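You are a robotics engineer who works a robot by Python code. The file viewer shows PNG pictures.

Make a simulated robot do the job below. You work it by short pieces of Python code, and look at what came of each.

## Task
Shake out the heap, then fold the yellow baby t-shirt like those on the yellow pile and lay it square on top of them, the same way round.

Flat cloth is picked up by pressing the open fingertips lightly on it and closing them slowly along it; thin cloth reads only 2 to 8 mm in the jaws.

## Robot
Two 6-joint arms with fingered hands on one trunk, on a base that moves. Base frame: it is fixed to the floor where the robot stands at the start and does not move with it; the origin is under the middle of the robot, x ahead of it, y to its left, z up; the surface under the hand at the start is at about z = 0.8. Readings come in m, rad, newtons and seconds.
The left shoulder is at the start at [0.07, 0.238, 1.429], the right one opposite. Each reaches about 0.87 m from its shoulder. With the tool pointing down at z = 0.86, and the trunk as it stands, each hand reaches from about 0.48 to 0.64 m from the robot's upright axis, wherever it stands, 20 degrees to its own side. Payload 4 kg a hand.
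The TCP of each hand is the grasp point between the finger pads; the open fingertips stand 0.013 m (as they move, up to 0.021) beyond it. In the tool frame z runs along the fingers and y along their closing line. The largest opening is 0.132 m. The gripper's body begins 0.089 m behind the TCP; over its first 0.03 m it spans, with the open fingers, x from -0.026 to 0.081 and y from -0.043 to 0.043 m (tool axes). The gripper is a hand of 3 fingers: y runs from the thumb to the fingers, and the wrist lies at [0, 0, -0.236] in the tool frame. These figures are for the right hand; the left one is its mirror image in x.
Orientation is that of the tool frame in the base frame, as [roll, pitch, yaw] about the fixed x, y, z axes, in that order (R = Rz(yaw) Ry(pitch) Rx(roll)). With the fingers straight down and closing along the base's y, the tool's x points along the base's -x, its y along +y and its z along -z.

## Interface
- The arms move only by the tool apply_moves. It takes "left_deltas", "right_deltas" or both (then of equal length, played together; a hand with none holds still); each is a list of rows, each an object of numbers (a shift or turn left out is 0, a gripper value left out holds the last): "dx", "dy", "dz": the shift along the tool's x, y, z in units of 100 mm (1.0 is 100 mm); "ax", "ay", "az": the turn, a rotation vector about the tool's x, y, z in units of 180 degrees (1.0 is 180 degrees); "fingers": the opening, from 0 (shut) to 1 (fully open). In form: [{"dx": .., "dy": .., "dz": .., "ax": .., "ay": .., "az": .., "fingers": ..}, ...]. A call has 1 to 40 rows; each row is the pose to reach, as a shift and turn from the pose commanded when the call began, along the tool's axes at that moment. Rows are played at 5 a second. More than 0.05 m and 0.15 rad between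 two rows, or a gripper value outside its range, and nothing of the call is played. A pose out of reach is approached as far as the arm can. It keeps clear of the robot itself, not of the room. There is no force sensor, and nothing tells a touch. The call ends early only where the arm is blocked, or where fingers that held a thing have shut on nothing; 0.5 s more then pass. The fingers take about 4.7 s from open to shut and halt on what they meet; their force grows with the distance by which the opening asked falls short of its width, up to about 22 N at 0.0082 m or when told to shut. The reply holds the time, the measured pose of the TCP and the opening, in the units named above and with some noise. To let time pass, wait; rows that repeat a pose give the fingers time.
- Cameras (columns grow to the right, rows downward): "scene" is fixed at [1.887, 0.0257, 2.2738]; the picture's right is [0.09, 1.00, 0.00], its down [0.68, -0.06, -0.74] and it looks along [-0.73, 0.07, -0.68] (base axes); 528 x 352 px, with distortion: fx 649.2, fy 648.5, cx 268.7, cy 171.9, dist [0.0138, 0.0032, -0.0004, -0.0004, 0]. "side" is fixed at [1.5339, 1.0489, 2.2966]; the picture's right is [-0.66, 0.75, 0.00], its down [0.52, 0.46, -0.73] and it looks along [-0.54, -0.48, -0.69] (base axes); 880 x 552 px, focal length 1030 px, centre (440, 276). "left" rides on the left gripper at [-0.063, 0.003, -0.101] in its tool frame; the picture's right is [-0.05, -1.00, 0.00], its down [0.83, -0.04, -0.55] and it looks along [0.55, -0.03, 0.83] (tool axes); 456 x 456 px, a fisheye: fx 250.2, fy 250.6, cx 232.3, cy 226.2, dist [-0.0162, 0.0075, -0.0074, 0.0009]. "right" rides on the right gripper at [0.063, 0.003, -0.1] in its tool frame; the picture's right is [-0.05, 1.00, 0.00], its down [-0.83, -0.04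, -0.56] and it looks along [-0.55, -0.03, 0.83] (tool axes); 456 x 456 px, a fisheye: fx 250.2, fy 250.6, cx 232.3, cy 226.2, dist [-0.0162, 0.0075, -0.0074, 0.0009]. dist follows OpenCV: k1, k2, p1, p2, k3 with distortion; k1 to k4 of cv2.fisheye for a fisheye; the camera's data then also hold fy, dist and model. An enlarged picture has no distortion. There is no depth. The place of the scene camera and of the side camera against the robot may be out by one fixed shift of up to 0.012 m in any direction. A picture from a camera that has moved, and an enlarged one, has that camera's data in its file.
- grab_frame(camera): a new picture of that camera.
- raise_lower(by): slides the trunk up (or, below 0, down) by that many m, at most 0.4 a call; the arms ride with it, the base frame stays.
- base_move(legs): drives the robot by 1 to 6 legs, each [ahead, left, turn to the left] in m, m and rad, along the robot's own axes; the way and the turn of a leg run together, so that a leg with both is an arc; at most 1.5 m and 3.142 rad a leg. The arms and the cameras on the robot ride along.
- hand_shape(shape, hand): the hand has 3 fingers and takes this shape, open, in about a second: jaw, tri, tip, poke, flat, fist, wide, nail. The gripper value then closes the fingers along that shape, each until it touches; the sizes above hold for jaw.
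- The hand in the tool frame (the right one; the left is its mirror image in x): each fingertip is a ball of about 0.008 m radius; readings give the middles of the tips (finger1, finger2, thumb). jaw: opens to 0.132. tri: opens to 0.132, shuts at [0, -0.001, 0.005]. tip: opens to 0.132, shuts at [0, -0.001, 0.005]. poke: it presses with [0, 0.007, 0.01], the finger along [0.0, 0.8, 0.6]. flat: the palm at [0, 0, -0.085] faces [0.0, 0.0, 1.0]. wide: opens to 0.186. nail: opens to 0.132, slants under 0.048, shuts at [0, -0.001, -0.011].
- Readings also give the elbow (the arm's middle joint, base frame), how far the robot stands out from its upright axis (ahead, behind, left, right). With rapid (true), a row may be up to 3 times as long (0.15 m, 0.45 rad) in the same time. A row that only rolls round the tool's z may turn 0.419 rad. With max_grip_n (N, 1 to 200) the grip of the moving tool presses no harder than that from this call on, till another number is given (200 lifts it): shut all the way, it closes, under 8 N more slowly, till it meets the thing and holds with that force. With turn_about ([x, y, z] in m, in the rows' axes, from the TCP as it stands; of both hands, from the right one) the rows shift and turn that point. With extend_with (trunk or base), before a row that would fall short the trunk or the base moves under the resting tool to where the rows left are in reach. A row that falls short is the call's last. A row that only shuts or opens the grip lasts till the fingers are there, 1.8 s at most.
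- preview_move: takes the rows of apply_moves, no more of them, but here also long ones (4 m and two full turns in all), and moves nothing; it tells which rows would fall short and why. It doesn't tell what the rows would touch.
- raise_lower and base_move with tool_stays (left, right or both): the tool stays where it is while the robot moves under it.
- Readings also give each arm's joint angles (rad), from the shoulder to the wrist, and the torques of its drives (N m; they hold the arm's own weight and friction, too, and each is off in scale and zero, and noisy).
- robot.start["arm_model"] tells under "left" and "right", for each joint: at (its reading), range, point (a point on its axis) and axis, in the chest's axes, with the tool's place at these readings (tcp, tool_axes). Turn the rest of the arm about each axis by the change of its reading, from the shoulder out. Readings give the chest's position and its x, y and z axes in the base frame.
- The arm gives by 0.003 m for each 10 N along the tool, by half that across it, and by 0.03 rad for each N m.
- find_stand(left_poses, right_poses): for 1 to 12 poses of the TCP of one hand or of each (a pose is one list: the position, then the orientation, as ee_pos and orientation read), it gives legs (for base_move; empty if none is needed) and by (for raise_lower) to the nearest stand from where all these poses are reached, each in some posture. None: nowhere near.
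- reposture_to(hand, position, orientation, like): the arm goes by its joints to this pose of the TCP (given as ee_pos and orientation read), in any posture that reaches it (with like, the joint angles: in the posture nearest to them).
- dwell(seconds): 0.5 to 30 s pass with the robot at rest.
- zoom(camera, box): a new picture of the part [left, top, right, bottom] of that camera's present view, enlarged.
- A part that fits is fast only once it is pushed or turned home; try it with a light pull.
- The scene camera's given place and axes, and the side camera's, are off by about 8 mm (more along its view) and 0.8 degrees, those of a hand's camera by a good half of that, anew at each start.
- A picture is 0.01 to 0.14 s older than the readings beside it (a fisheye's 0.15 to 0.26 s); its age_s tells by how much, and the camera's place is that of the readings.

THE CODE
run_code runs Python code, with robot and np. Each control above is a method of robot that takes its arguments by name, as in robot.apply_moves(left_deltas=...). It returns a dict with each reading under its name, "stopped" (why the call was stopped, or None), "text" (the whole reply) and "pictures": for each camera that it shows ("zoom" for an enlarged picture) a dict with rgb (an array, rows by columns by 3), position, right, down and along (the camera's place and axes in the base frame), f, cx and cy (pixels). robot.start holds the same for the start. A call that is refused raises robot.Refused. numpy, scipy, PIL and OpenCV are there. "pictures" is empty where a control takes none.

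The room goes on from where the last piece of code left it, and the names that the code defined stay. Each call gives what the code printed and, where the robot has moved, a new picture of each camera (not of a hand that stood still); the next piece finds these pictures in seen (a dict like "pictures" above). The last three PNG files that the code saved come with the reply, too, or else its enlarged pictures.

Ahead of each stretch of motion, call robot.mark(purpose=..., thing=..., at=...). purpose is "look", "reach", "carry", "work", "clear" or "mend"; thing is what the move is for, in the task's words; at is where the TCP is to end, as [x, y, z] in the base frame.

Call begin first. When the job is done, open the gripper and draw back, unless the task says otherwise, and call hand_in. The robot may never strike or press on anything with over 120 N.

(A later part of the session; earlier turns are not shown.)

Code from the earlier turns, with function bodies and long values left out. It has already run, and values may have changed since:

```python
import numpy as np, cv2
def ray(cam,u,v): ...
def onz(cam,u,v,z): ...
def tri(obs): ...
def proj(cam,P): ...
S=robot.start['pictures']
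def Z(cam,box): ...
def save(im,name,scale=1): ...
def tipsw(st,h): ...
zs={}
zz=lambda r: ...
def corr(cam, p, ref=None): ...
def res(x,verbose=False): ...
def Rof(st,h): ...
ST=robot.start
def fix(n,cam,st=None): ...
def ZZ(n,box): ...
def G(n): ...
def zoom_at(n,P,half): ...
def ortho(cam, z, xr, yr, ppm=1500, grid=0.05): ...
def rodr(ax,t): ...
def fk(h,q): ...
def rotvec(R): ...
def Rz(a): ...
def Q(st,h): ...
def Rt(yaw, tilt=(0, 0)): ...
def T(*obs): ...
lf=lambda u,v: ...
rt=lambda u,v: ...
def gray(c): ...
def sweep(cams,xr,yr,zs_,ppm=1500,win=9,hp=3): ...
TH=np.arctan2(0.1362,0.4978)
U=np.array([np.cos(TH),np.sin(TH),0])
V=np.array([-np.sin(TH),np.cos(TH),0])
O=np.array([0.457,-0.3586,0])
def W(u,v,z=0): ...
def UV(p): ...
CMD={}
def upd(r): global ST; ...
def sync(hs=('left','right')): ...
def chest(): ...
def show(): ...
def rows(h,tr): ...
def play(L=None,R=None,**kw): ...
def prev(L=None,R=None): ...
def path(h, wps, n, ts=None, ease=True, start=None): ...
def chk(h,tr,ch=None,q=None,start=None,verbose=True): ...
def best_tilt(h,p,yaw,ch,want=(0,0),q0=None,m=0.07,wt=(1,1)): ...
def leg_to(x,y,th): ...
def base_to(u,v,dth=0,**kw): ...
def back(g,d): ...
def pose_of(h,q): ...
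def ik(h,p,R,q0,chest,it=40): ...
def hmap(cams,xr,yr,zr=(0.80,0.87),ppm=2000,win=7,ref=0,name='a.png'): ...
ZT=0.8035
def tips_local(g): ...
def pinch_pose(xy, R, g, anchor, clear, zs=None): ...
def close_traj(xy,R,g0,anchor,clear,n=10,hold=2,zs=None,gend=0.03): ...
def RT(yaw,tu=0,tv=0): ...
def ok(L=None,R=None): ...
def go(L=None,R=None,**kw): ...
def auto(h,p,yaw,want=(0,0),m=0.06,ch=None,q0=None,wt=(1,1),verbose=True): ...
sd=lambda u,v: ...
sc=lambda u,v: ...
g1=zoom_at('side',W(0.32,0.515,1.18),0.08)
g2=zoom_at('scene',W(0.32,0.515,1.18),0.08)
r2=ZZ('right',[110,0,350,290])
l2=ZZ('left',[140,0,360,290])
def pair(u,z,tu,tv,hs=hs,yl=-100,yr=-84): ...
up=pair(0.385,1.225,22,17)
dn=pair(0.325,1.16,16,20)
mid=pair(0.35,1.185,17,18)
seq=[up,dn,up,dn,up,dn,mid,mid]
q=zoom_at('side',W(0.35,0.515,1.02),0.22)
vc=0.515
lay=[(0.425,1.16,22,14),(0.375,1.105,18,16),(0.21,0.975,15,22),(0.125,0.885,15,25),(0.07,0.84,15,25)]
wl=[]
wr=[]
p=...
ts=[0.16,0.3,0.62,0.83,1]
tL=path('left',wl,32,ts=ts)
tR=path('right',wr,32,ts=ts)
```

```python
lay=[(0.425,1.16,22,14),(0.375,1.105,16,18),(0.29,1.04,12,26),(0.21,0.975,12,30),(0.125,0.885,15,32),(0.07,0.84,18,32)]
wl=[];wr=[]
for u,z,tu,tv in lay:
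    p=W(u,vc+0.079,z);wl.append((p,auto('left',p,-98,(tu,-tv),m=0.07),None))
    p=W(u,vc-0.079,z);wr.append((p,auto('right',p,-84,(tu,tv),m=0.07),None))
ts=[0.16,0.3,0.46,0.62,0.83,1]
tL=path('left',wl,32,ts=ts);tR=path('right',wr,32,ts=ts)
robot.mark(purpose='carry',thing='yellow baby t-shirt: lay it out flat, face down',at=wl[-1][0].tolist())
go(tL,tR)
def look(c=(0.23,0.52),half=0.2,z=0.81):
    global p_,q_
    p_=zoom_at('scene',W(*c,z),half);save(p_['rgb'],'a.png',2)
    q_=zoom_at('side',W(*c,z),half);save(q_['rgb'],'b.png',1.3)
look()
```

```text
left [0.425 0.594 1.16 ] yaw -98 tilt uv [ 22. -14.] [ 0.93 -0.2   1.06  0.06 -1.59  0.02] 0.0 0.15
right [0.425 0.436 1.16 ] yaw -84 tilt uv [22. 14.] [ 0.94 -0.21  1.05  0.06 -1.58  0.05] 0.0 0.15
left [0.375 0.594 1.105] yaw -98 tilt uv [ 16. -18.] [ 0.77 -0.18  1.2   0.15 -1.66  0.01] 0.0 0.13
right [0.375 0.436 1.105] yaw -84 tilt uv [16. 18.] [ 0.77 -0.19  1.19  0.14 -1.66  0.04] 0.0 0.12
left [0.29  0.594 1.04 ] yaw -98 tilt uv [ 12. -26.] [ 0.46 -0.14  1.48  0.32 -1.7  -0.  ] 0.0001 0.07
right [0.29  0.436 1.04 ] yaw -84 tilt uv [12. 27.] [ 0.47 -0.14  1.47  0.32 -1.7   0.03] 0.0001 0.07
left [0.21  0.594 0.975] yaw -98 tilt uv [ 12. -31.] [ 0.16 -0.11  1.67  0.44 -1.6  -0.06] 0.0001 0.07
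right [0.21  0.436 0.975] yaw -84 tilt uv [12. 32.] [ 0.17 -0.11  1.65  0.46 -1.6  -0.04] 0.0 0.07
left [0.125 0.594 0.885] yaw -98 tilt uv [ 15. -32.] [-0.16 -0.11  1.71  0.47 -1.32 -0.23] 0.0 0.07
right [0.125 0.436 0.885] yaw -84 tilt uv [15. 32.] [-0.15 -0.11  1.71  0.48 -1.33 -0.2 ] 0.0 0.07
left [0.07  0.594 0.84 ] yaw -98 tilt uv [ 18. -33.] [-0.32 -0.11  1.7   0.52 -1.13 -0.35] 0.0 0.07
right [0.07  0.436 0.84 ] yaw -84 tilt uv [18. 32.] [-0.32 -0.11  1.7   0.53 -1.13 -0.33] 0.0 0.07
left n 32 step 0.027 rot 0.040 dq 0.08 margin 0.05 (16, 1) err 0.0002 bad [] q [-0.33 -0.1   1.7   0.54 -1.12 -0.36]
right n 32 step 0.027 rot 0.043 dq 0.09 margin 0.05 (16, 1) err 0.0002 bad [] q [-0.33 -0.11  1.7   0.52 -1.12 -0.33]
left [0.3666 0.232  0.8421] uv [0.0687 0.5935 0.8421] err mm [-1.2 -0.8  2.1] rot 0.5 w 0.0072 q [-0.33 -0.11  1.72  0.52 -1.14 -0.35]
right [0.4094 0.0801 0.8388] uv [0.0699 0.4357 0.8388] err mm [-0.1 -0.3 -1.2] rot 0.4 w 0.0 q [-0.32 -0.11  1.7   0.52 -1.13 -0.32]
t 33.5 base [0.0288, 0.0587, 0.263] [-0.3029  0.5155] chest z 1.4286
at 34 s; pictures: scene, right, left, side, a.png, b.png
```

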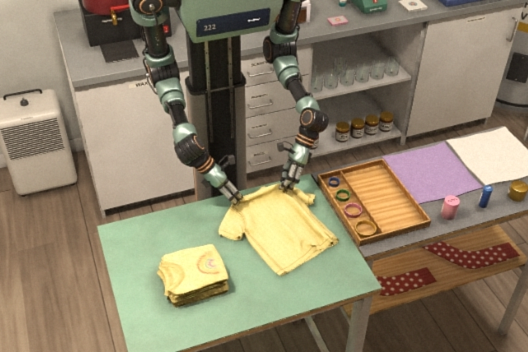

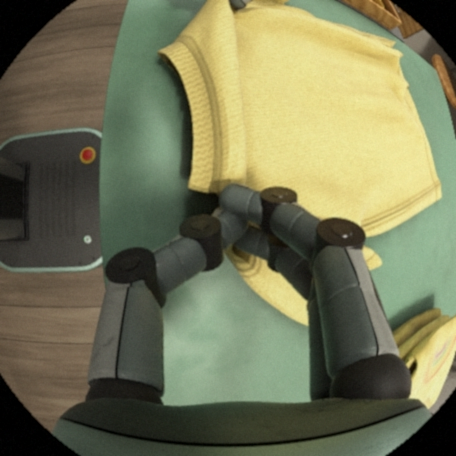

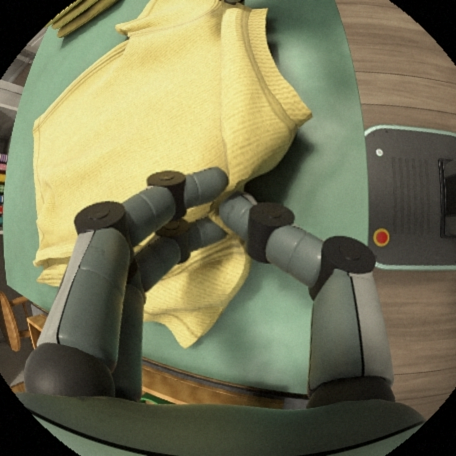

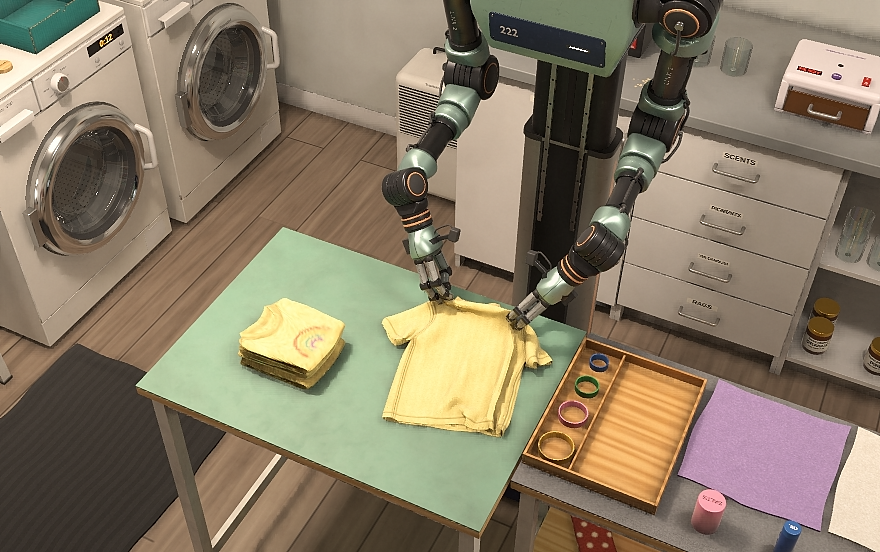

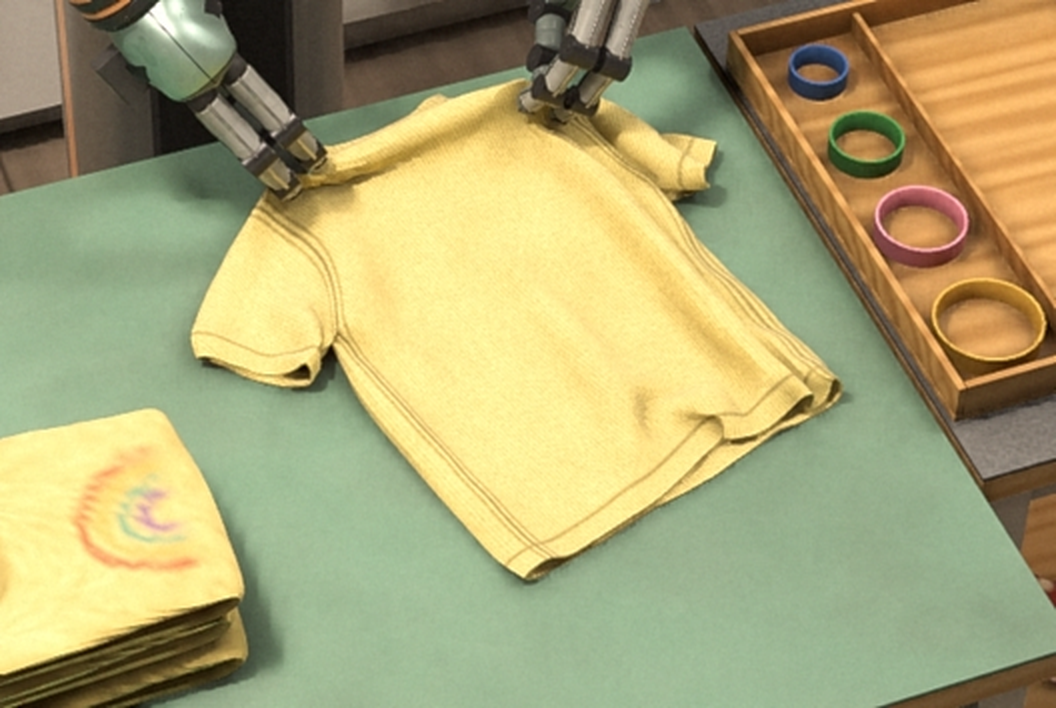

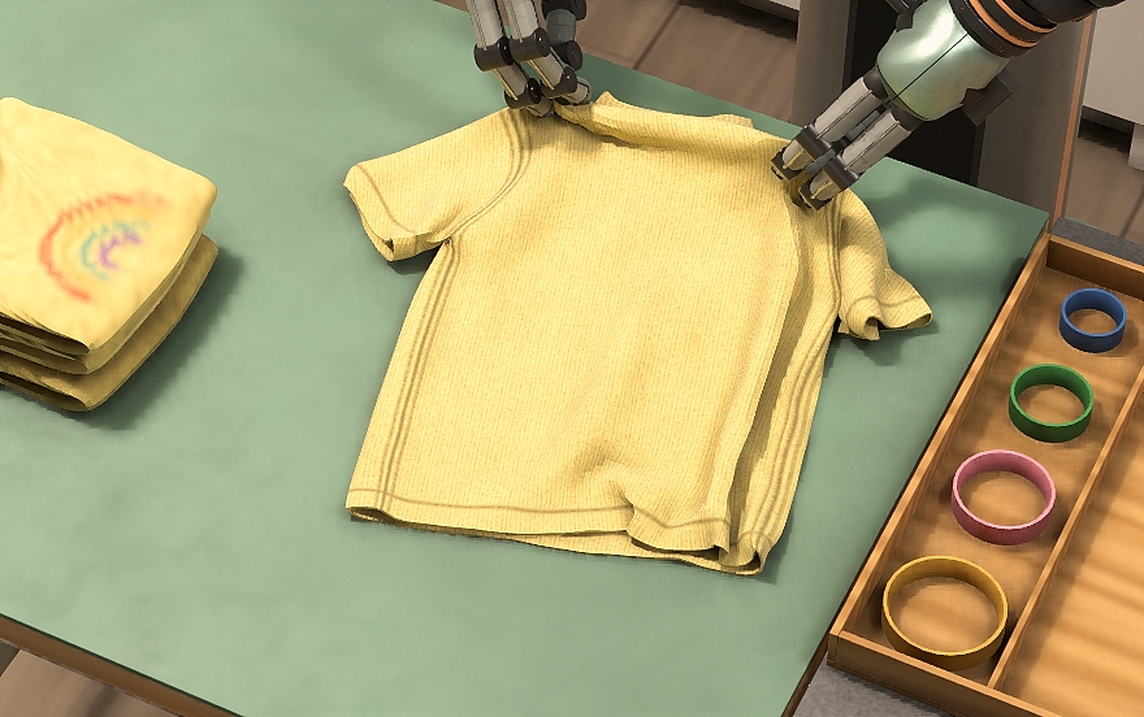

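```python
robot.mark(purpose='clear',thing='yellow baby t-shirt: let go of the shoulders',at=W(0.08,0.66,0.93).tolist())
def rel(h,s):
    p,R=CMD[h];uv=UV(p)
    a=(W(uv[0]-0.004,uv[1]+s*0.002,0.829),R,0.0);b=(W(uv[0]-0.004,uv[1]+s*0.002,0.829),R,0.22)
    t=path(h,[a],3)+path(h,[b],6,start=a,ease=False)+[b]
    c=(W(uv[0]-0.012,uv[1]+s*0.02,0.875),R,0.28)
    pe=W(0.09,vc+s*0.19,0.94);e=(pe,RT(-90,0,-s*10),0.3)
    return t+path(h,[c,e],12,start=b,ts=[0.4,1])
go(rel('left',1),rel('right',-1));look()
def orthoT(cam,z,ur,vr,ppm=2000,grid=0.05):
    us=np.arange(ur[1],ur[0],-1/ppm);vs=np.arange(vr[1],vr[0],-1/ppm)
    A,B=np.meshgrid(us,vs,indexing='ij');P=O+A[...,None]*U+B[...,None]*V+np.array([0,0,z])
    uv=proj(cam,P.reshape(-1,3)).reshape(*A.shape,2).astype(np.float32)
    im=cv2.remap(np.ascontiguousarray(cam['rgb']).astype(np.uint8),uv[...,0],uv[...,1],cv2.INTER_CUBIC)
    for gx in np.arange(np.ceil(ur[0]/grid-1e-6)*grid,ur[1],grid):
        r=int(round((ur[1]-gx)*ppm));cv2.putText(im,'%.2f'%gx,(2,r+4),0,0.45,(0,0,160),1)
        for gy in np.arange(np.ceil(vr[0]/grid-1e-6)*grid,vr[1],grid):
            c=int(round((vr[1]-gy)*ppm));cv2.drawMarker(im,(c,r),(0,0,200),cv2.MARKER_CROSS,7,1)
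            cv2.putText(im,'%.2f'%gy,(c-15,12),0,0.45,(0,0,160),1)
    return im
save(np.hstack([orthoT(p_,0.809,(0,0.44),(0.3,0.74),1800),orthoT(q_,0.809,(0,0.44),(0.3,0.74),1800)]),'c.png')
```

```text
left n 22 step 0.020 rot 0.095 dq 0.12 margin 0.08 (0, 1) err 0.0002 bad [] q [-0.05 -0.02  1.92  0.16 -1.87  0.05]
right n 22 step 0.020 rot 0.092 dq 0.12 margin 0.07 (0, 1) err 0.0002 bad [] q [-0.05 -0.03  1.92  0.15 -1.87  0.04]
left [0.3563 0.3446 0.9421] uv [0.0884 0.7048 0.9421] err mm [-1.5 -0.6  2.1] rot 0.2 w 0.0396 q [-0.06 -0.03  1.95  0.15 -1.88  0.04]
right [ 0.4584 -0.0218  0.9395] uv [0.0902 0.3245 0.9395] err mm [ 0.4 -0.4 -0.5] rot 0.2 w 0.0368 q [-0.06 -0.02  1.93  0.16 -1.87  0.04]
t 40.4 base [0.0288, 0.0587, 0.263] [-0.3029  0.5155] chest z 1.4286
at 40 s; pictures: scene, right, left, side, a.png, b.png, c.png
```

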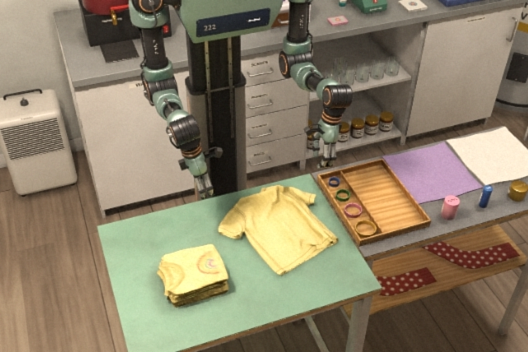

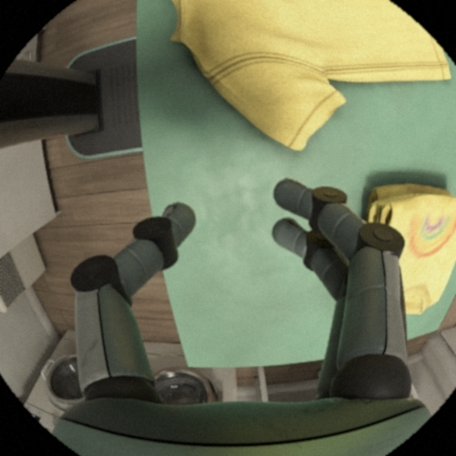

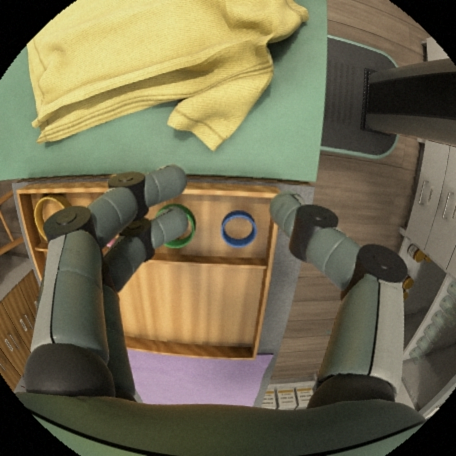

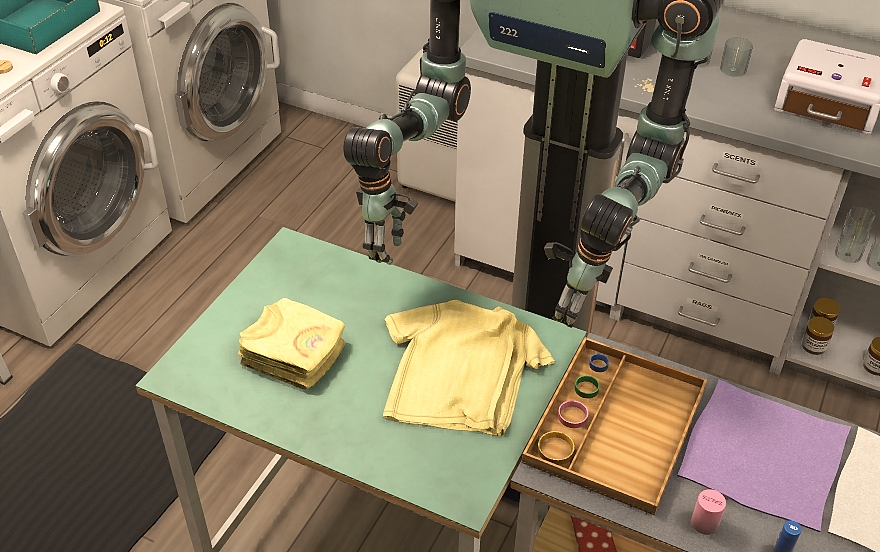

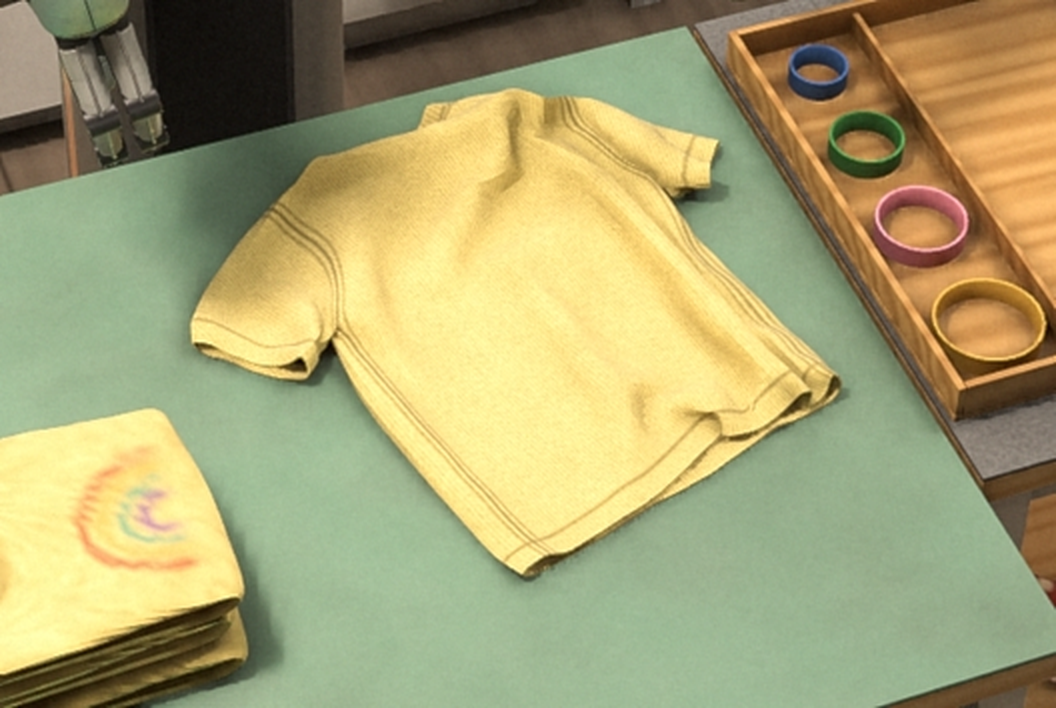

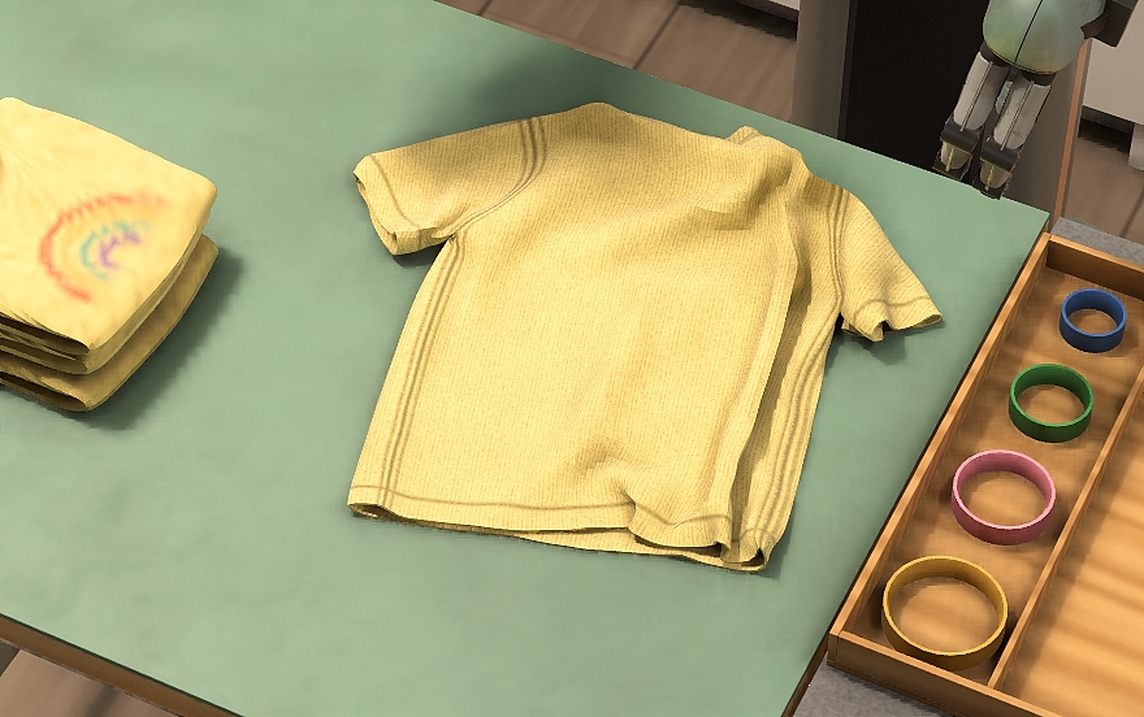

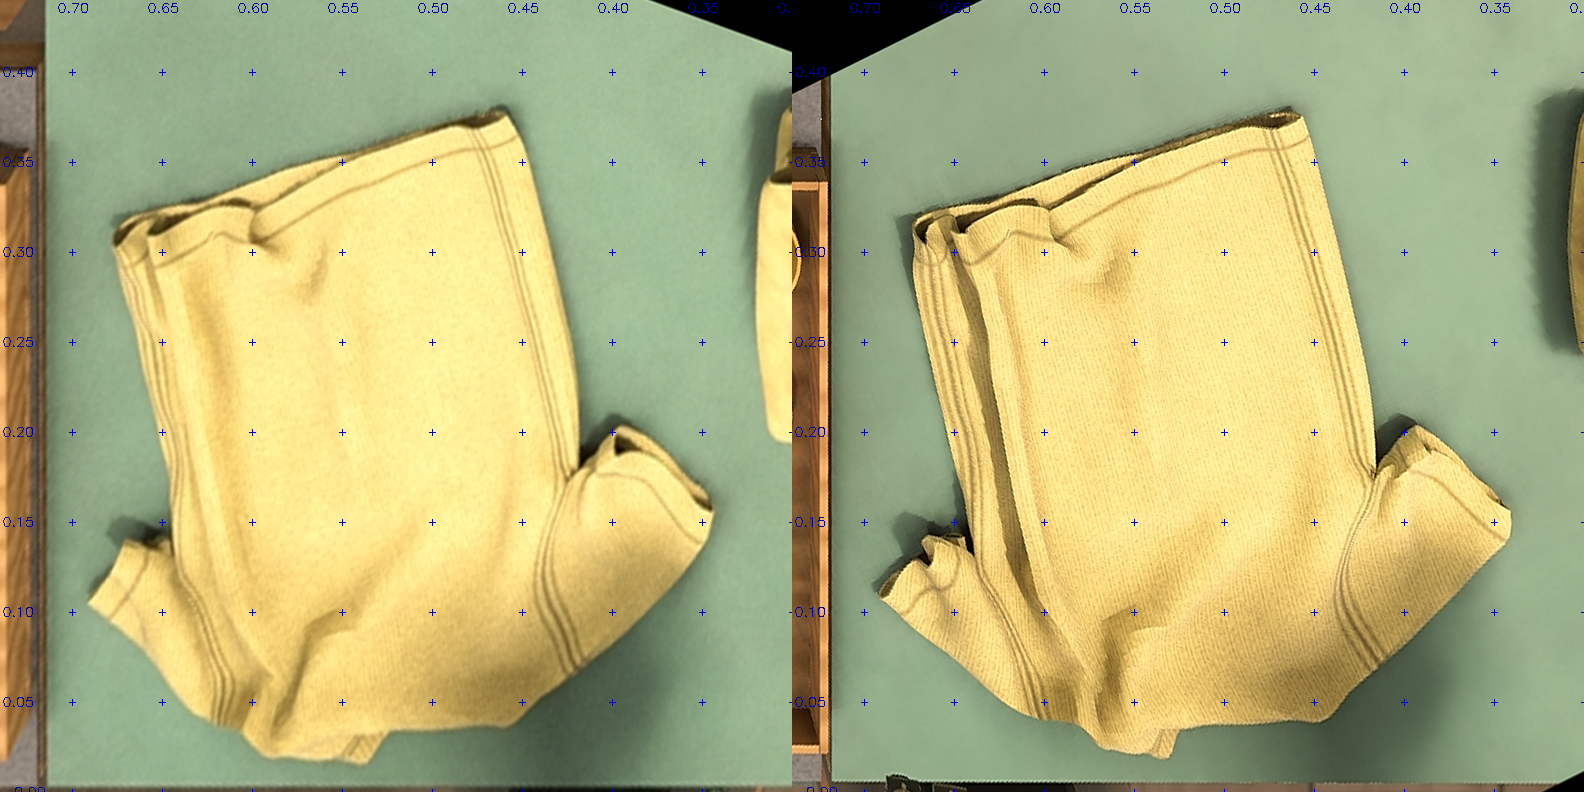

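```python
r2=ZZ('right',[120,0,330,120]);l2=ZZ('left',[170,0,340,130])
save(np.hstack([r2['rgb'],l2['rgb']]),'a.png',1.8)
s2=zoom_at('side',W(0.07,0.52,0.815),0.09);c2=zoom_at('scene',W(0.07,0.52,0.815),0.1)
save(s2['rgb'],'b.png',1.5)
def hmapT(cams,ur,vr,zr=(0.80,0.85),ppm=1500,win=6,ref=0,step=0.015,sc=2):
    cs=[]
    Rm=np.array([U,V,[0,0,1]])
    for c in cams:
        d=dict(c);d['position']=Rm@(c['position']-O)
        for k in('right','down','along'): d[k]=Rm@c[k]
        cs.append(d)
    Hm,Cf=sweep(cs,ur,vr,np.arange(zr[0],zr[1],0.001),ppm,win,4)
    xs=np.arange(ur[1],ur[0],-1/ppm);ys=np.arange(vr[1],vr[0],-1/ppm);X,Y=np.meshgrid(xs,ys,indexing='ij')
    w=np.clip(Cf-0.15,0.001,1)**2;Hs=cv2.GaussianBlur((Hm*w).astype(np.float32),(0,0),4)/cv2.GaussianBlur(w.astype(np.float32),(0,0),4)
    uv=proj(cs[ref],np.stack([X,Y,Hs],-1).reshape(-1,3)).reshape(*X.shape,2).astype(np.float32)
    im=cv2.remap(np.ascontiguousarray(cs[ref]['rgb']).astype(np.uint8),uv[...,0],uv[...,1],cv2.INTER_CUBIC)
    im=cv2.resize(im,None,fx=sc,fy=sc)
    for gx in np.arange(np.ceil(ur[0]/step),ur[1]/step)*step:
        r=int((ur[1]-gx)*ppm)
        if r>=Hm.shape[0]: continue
        cv2.putText(im,'%d'%round(gx*1000),(0,sc*r+4),0,0.4,(200,0,0),1)
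        for gy in np.arange(np.ceil(vr[0]/step),vr[1]/step)*step:
            c=int((vr[1]-gy)*ppm)
            if c>=Hm.shape[1]: continue
            cv2.putText(im,'%d'%round(gy*1000),(sc*c-12,12),0,0.4,(200,0,0),1)
            if Cf[r,c]>0.3: cv2.putText(im,'%d'%round((Hm[r,c]-ZT)*1000),(sc*c-6,sc*r+4),0,0.4,(0,0,180),1)
    return im
save(hmapT([q_,p_],(0,0.4),(0.31,0.72),step=0.02),'c.png')
```

```text
at 40 s; pictures: a.png, b.png, c.png
```

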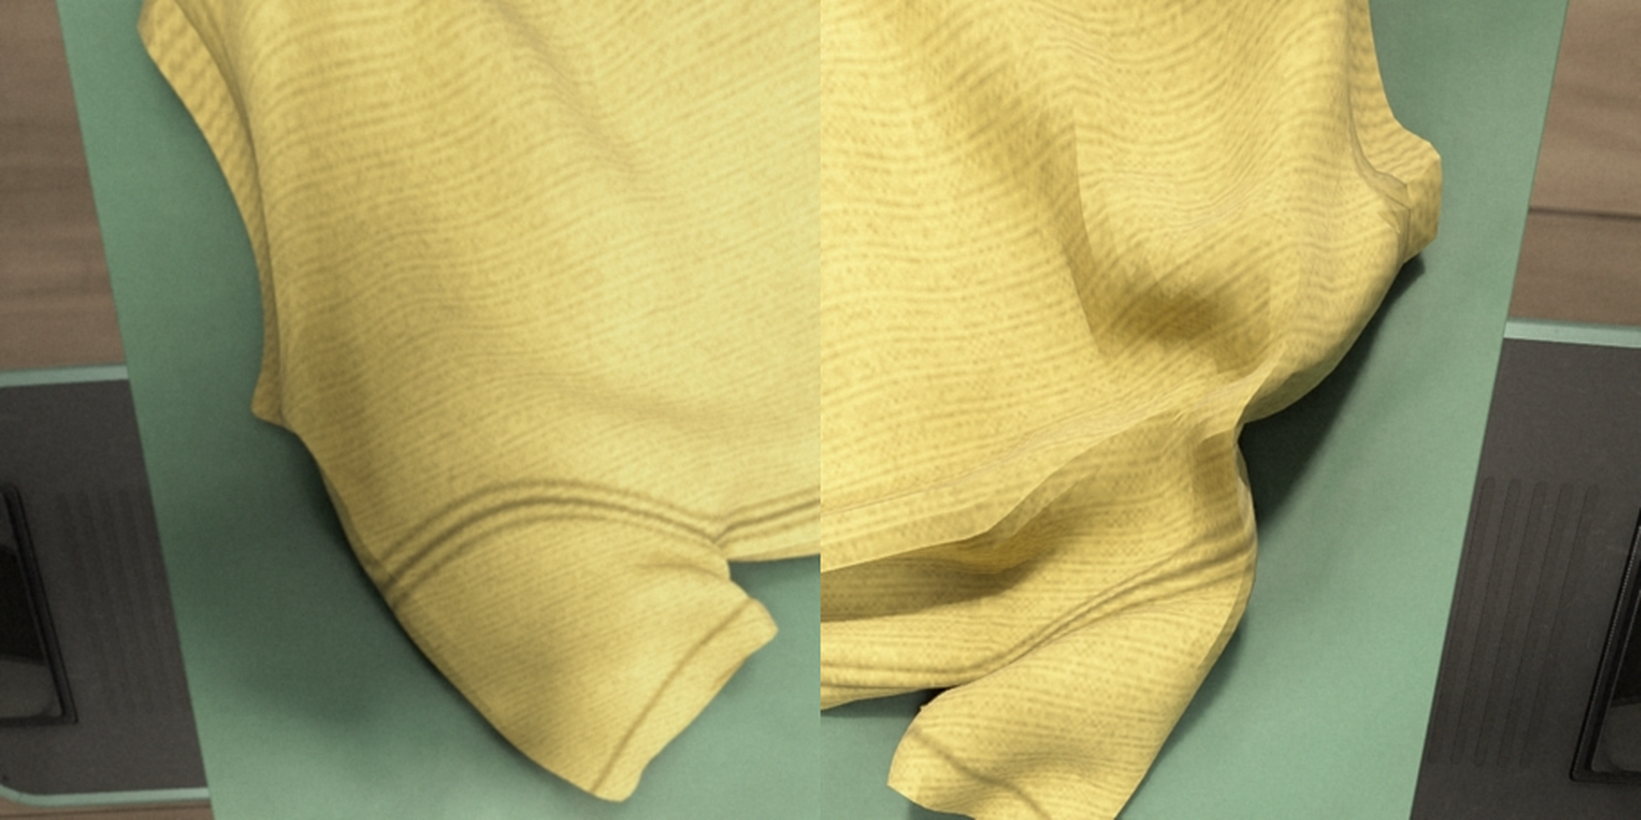

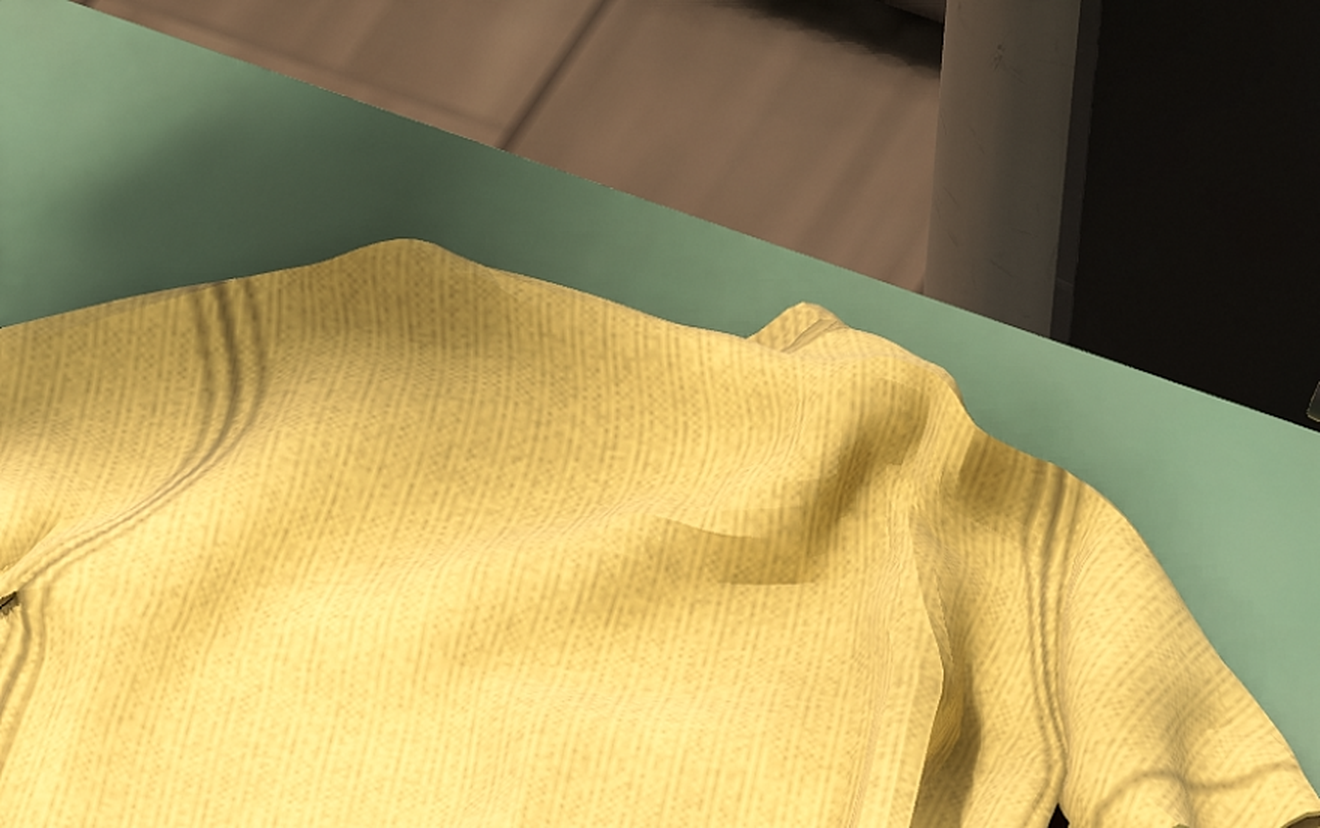

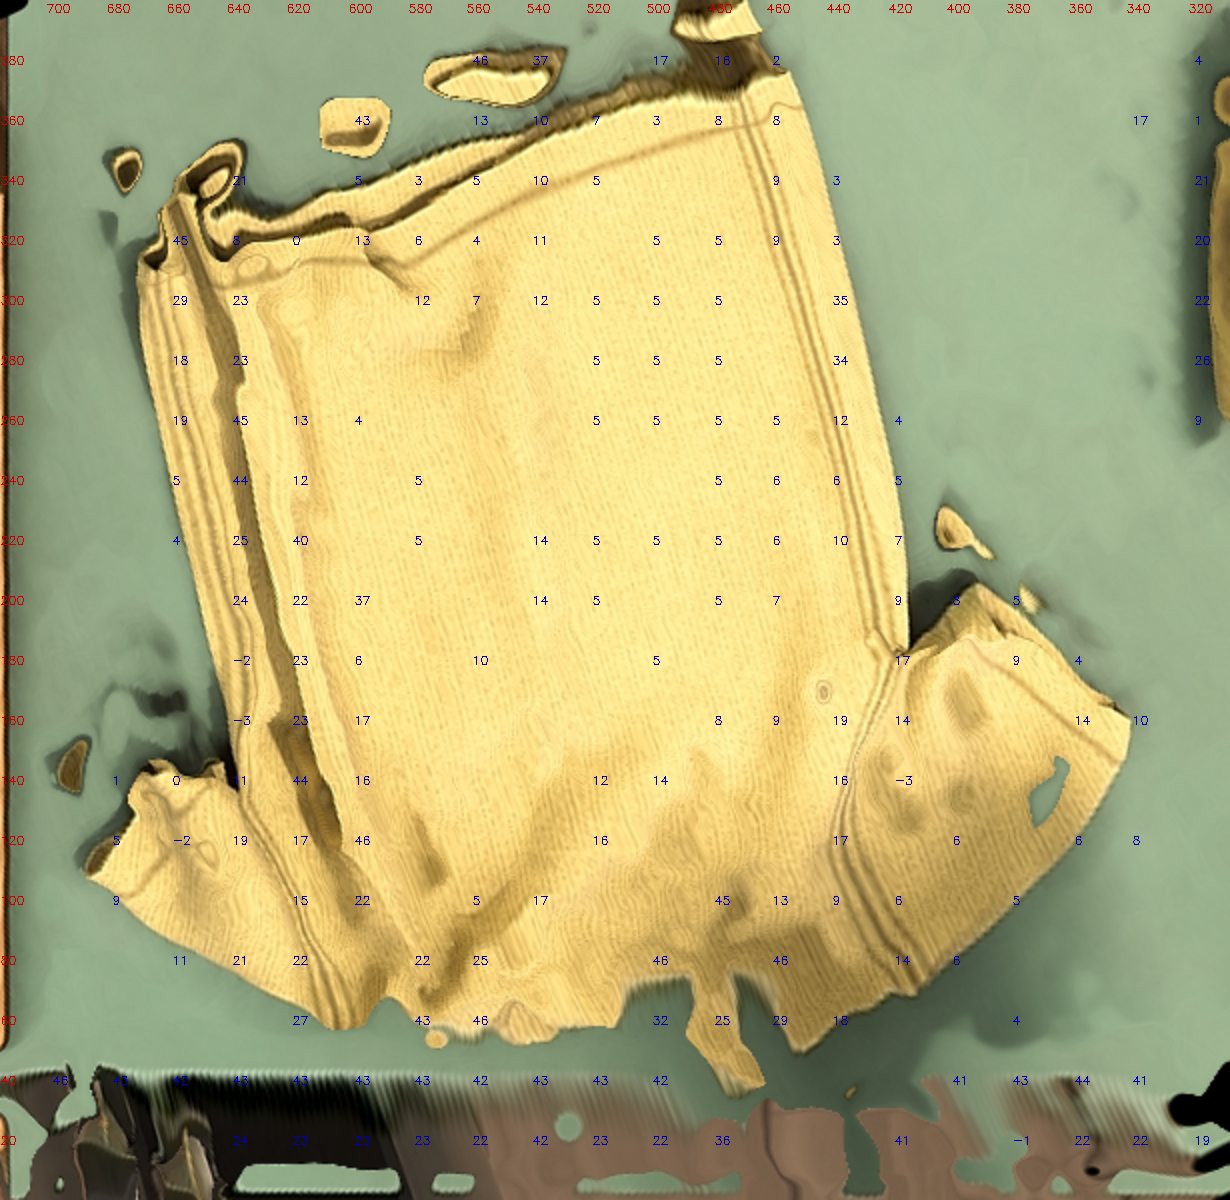

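```python
lf=G('left');rt=G('right')
l3=ZZ('left',[190,20,300,160]);r3=ZZ('right',[165,20,320,160])
save(np.hstack([r3['rgb'],l3['rgb']]),'a.png',1.8)
s3=zoom_at('side',W(0.08,0.63,0.815),0.06);c3=zoom_at('scene',W(0.08,0.63,0.815),0.07)
save(hmapT([l3,s3,c3],(0.0,0.17),(0.52,0.71),ppm=2500,win=9,step=0.01),'b.png')
s4=zoom_at('side',W(0.09,0.41,0.815),0.07);c4=zoom_at('scene',W(0.09,0.41,0.815),0.07)
save(hmapT([r3,s4,c4],(0.0,0.21),(0.32,0.51),ppm=2500,win=9,step=0.01),'c.png')
# base corners and table legs
print('base',UV(T((lf,393,152),(rt,75,153))[0]))
for z in(0.15,0.25,0.3):
    print(z,UV(onz(rt,100,157,z)),UV(onz(rt,100,44,z)),UV(onz(lf,360,158,z)),UV(onz(lf,360,41,z)))
print('far right leg',UV(onz(fix('side',zs['s1']),380,364,0.74)),UV(onz(fix('side',zs['s1']),478,405,0.74)),UV(onz(fix('side',zs['s1']),567,450,0.74)))
```

```text
base [2.9528 0.5233 4.8738]
0.15 [-0.4495  0.301   0.15  ] [-0.4165  0.7733  0.15  ] [-0.43    0.7433  0.15  ] [-0.3936  0.2589  0.15  ]
0.25 [-0.3894  0.3089  0.25  ] [-0.3601  0.7288  0.25  ] [-0.3724  0.7341  0.25  ] [-0.3401  0.3035  0.25  ]
0.3 [-0.3594  0.3128  0.3   ] [-0.3318  0.7065  0.3   ] [-0.3436  0.7296  0.3   ] [-0.3133  0.3258  0.3   ]
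far right leg [0.4917 0.004  0.74  ] [0.4915 0.036  0.74  ] [0.4934 0.0664 0.74  ]
at 40 s; pictures: a.png, b.png, c.png
```

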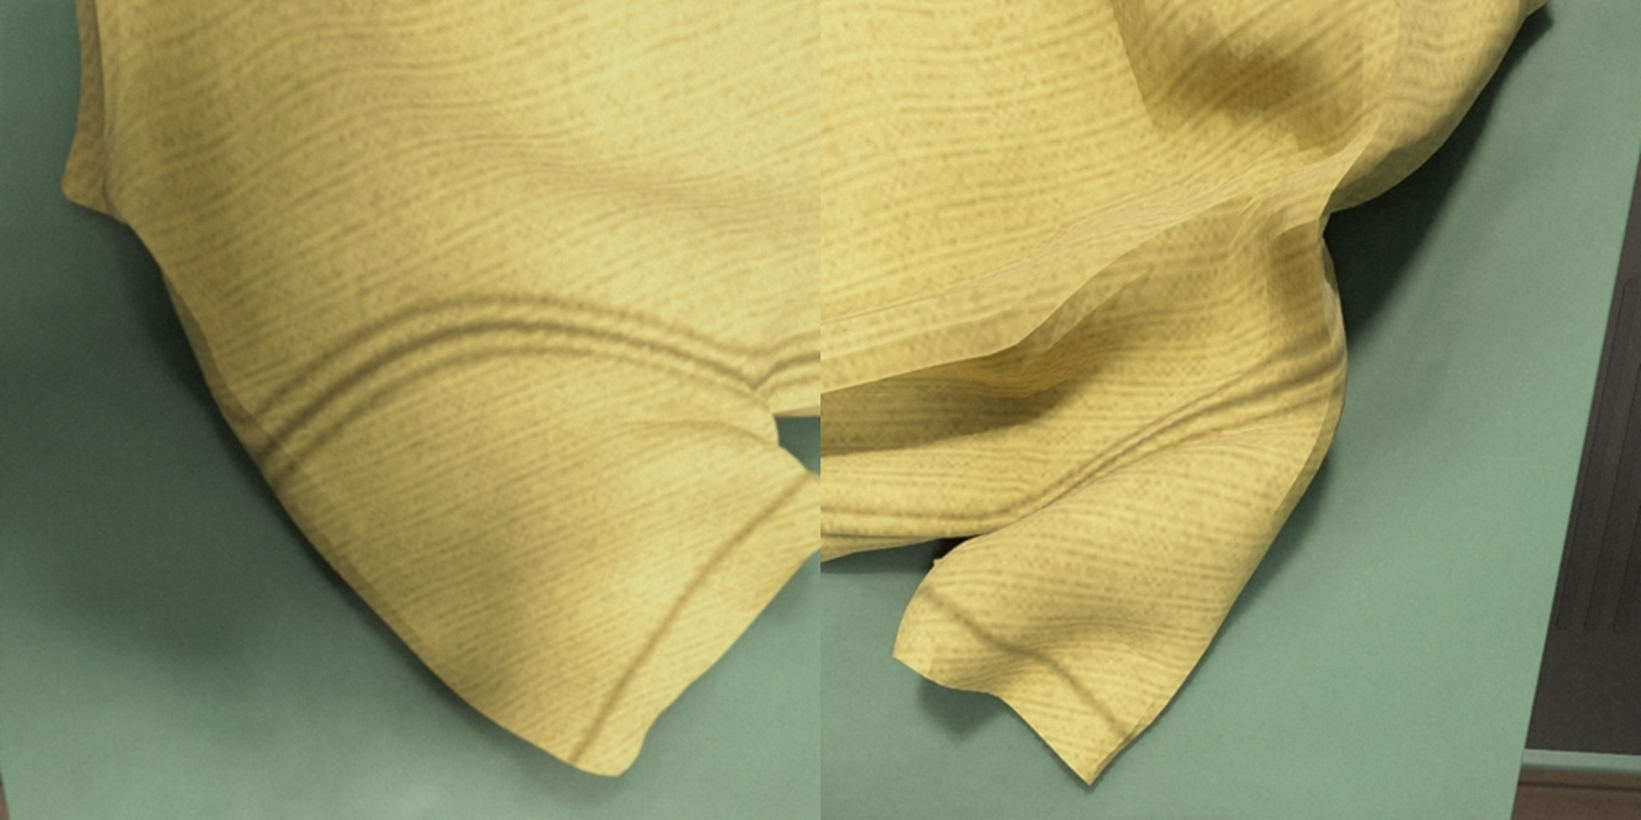

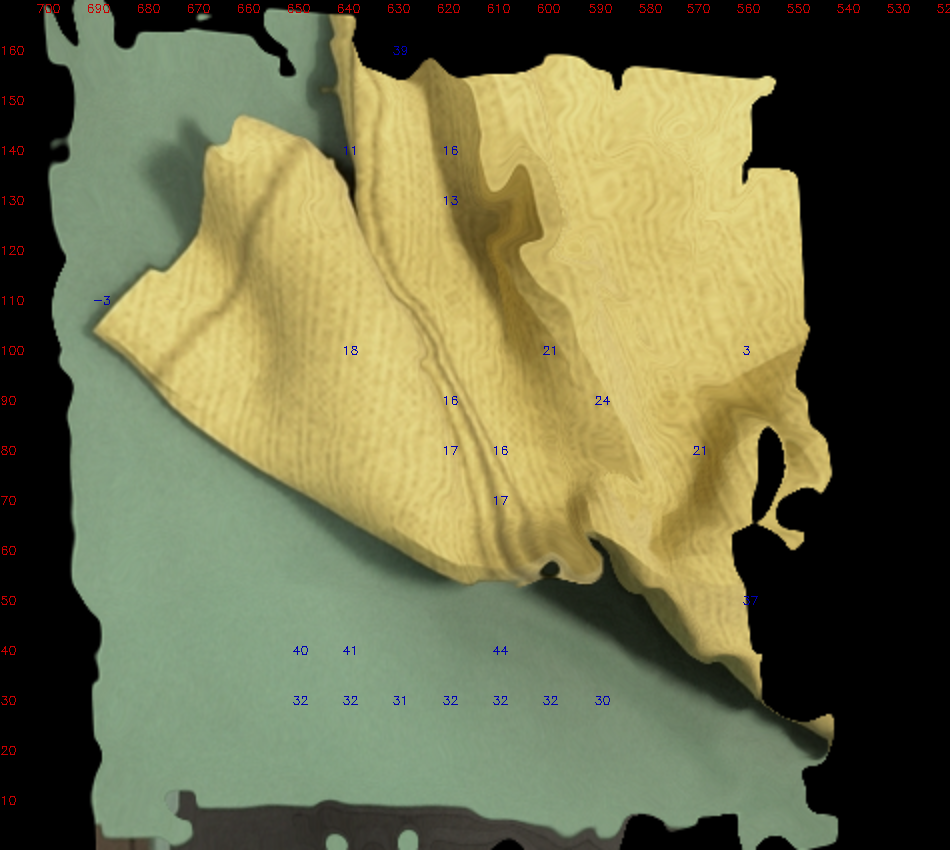

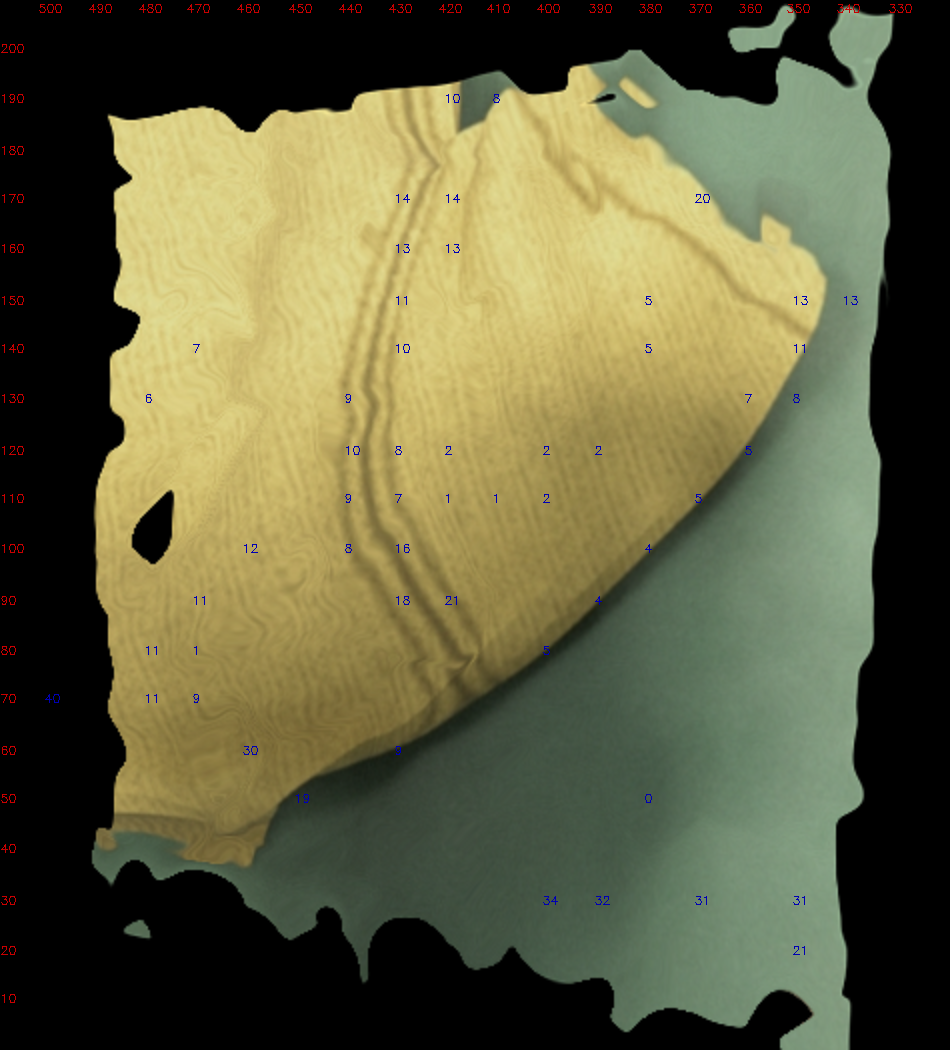

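```python
def CH(u,v,dth=0,z=None):
    b=W(u,v);return (b[0],b[1],ST['chest position'][2] if z is None else z,TH+np.radians(dth))
def yaw_in(n): return np.degrees(np.arctan2(-n[0],n[1]))   # tool +y (fingers) along n (table axes)
def test(h,p,R,ch,yaw):
    q0=np.array([0.4,0,1.2,0,-1.6,0.]);q0[5]=np.radians(yaw+90)*(1 if h=='left' else -1)
    q,e,mar=ik(h,p,R,q0,ch);return np.round(q,2),round(e,4),round(mar.min(),2)
eR=np.array([0.075,0.409]);nR=np.array([0.78,0.62]);eL=np.array([0.055,0.618]);nL=np.array([0.88,-0.47])
for bu in(-0.40,-0.44,-0.47):
  for cz in(1.43,1.49):
    ch=CH(bu,0.51,0,cz);print(bu,cz)
    for h,e,n in(('left',eL,nL),('right',eR,nR)):
        p=W(*(e+0.018*n),0.818);auto(h,p,yaw_in(n),tuple(8*n),0.05,ch)
```

```text
-0.4 1.43
left [0.071 0.61  0.818] yaw -118.10626982080188 tilt uv [  5. -20.] [ 0.15 -0.13  1.25  0.23 -1.31 -0.53] 0.0 0.05
right [0.089 0.42  0.818] yaw -51.519801751656985 tilt uv [ 3. 21.] [ 0.26 -0.13  1.1   0.26 -1.32 -0.7 ] 0.0 0.05
-0.4 1.49
left [0.071 0.61  0.818] yaw -118.10626982080188 tilt uv [  4. -17.] [ 0.25 -0.13  0.92  0.19 -1.11 -0.54] 0.0001 0.05
right [0.089 0.42  0.818] yaw -51.519801751656985 tilt uv [-4.  9.] [ 0.52 -0.18  0.52  0.02 -1.09 -0.59] 0.0001 0.05
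-0.44 1.43
left [0.071 0.61  0.818] yaw -118.10626982080188 tilt uv [  3. -18.] [ 0.32 -0.13  1.03  0.19 -1.28 -0.5 ] 0.0 0.05
right [0.089 0.42  0.818] yaw -51.519801751656985 tilt uv [-2. 10.] [ 0.53 -0.19  0.72  0.02 -1.29 -0.58] 0.0001 0.05
-0.44 1.49
left [0.071 0.61  0.818] yaw -118.10626982080188 tilt uv [ 1. -7.] [ 0.52 -0.18  0.52 -0.06 -1.02 -0.37] 0.0001 0.05
right [0.089 0.42  0.818] yaw -51.519801751656985 tilt uv [4. 5.] [ 0.59 -0.21  0.39 -0.11 -0.9  -0.5 ] 0.0 0.05
-0.47 1.43
left [0.071 0.61  0.818] yaw -118.10626982080188 tilt uv [ 1. -9.] [ 0.52 -0.18  0.74 -0.02 -1.25 -0.4 ] 0.0001 0.05
right [0.089 0.42  0.818] yaw -51.519801751656985 tilt uv [3. 6.] [ 0.59 -0.21  0.61 -0.07 -1.16 -0.54] 0.0 0.05
-0.47 1.49
left [0.071 0.61  0.818] yaw -118.10626982080188 tilt uv [ 7. -4.] [ 0.62 -0.19  0.34 -0.14 -0.84 -0.3 ] 0.0001 0.07
right [0.089 0.42  0.818] yaw -51.519801751656985 tilt uv [13.  6.] [ 0.61 -0.2   0.33 -0.13 -0.72 -0.48] 0.0001 0.06
at 40 s; pictures: none, as the robot has not moved
```

```python
sdc=fix('side',S['side']);scc=fix('scene',S['scene'])
print(UV(onz(sdc,457,265,0)),UV(onz(sdc,612,320,0)),UV(onz(sdc,778,374,0)),UV(onz(scc,106,216,0)),UV(onz(scc,305,171,0)))
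print('counter edge',UV(onz(sdc,457,58,0.9)),UV(onz(sdc,845,168,0.9)),UV(T((sdc,457,58),(scc,77,89))[0]))
save(ZZ('side',[470,180,700,360])['rgb'],'a.png')
save(ZZ('scene',[330,200,528,352])['rgb'],'b.png',1.5)
```

```text
[-0.8499  0.0354  0.    ] [-0.8373  0.5762  0.    ] [-0.8444  1.0904  0.    ] [-0.8644  0.0546  0.    ] [-0.8389  1.0961  0.    ]
counter edge [-0.6674  0.1081  0.9   ] [-0.6389  1.0809  0.9   ] [-0.7875  0.0498  0.807 ]
at 40 s; pictures: a.png, b.png
```

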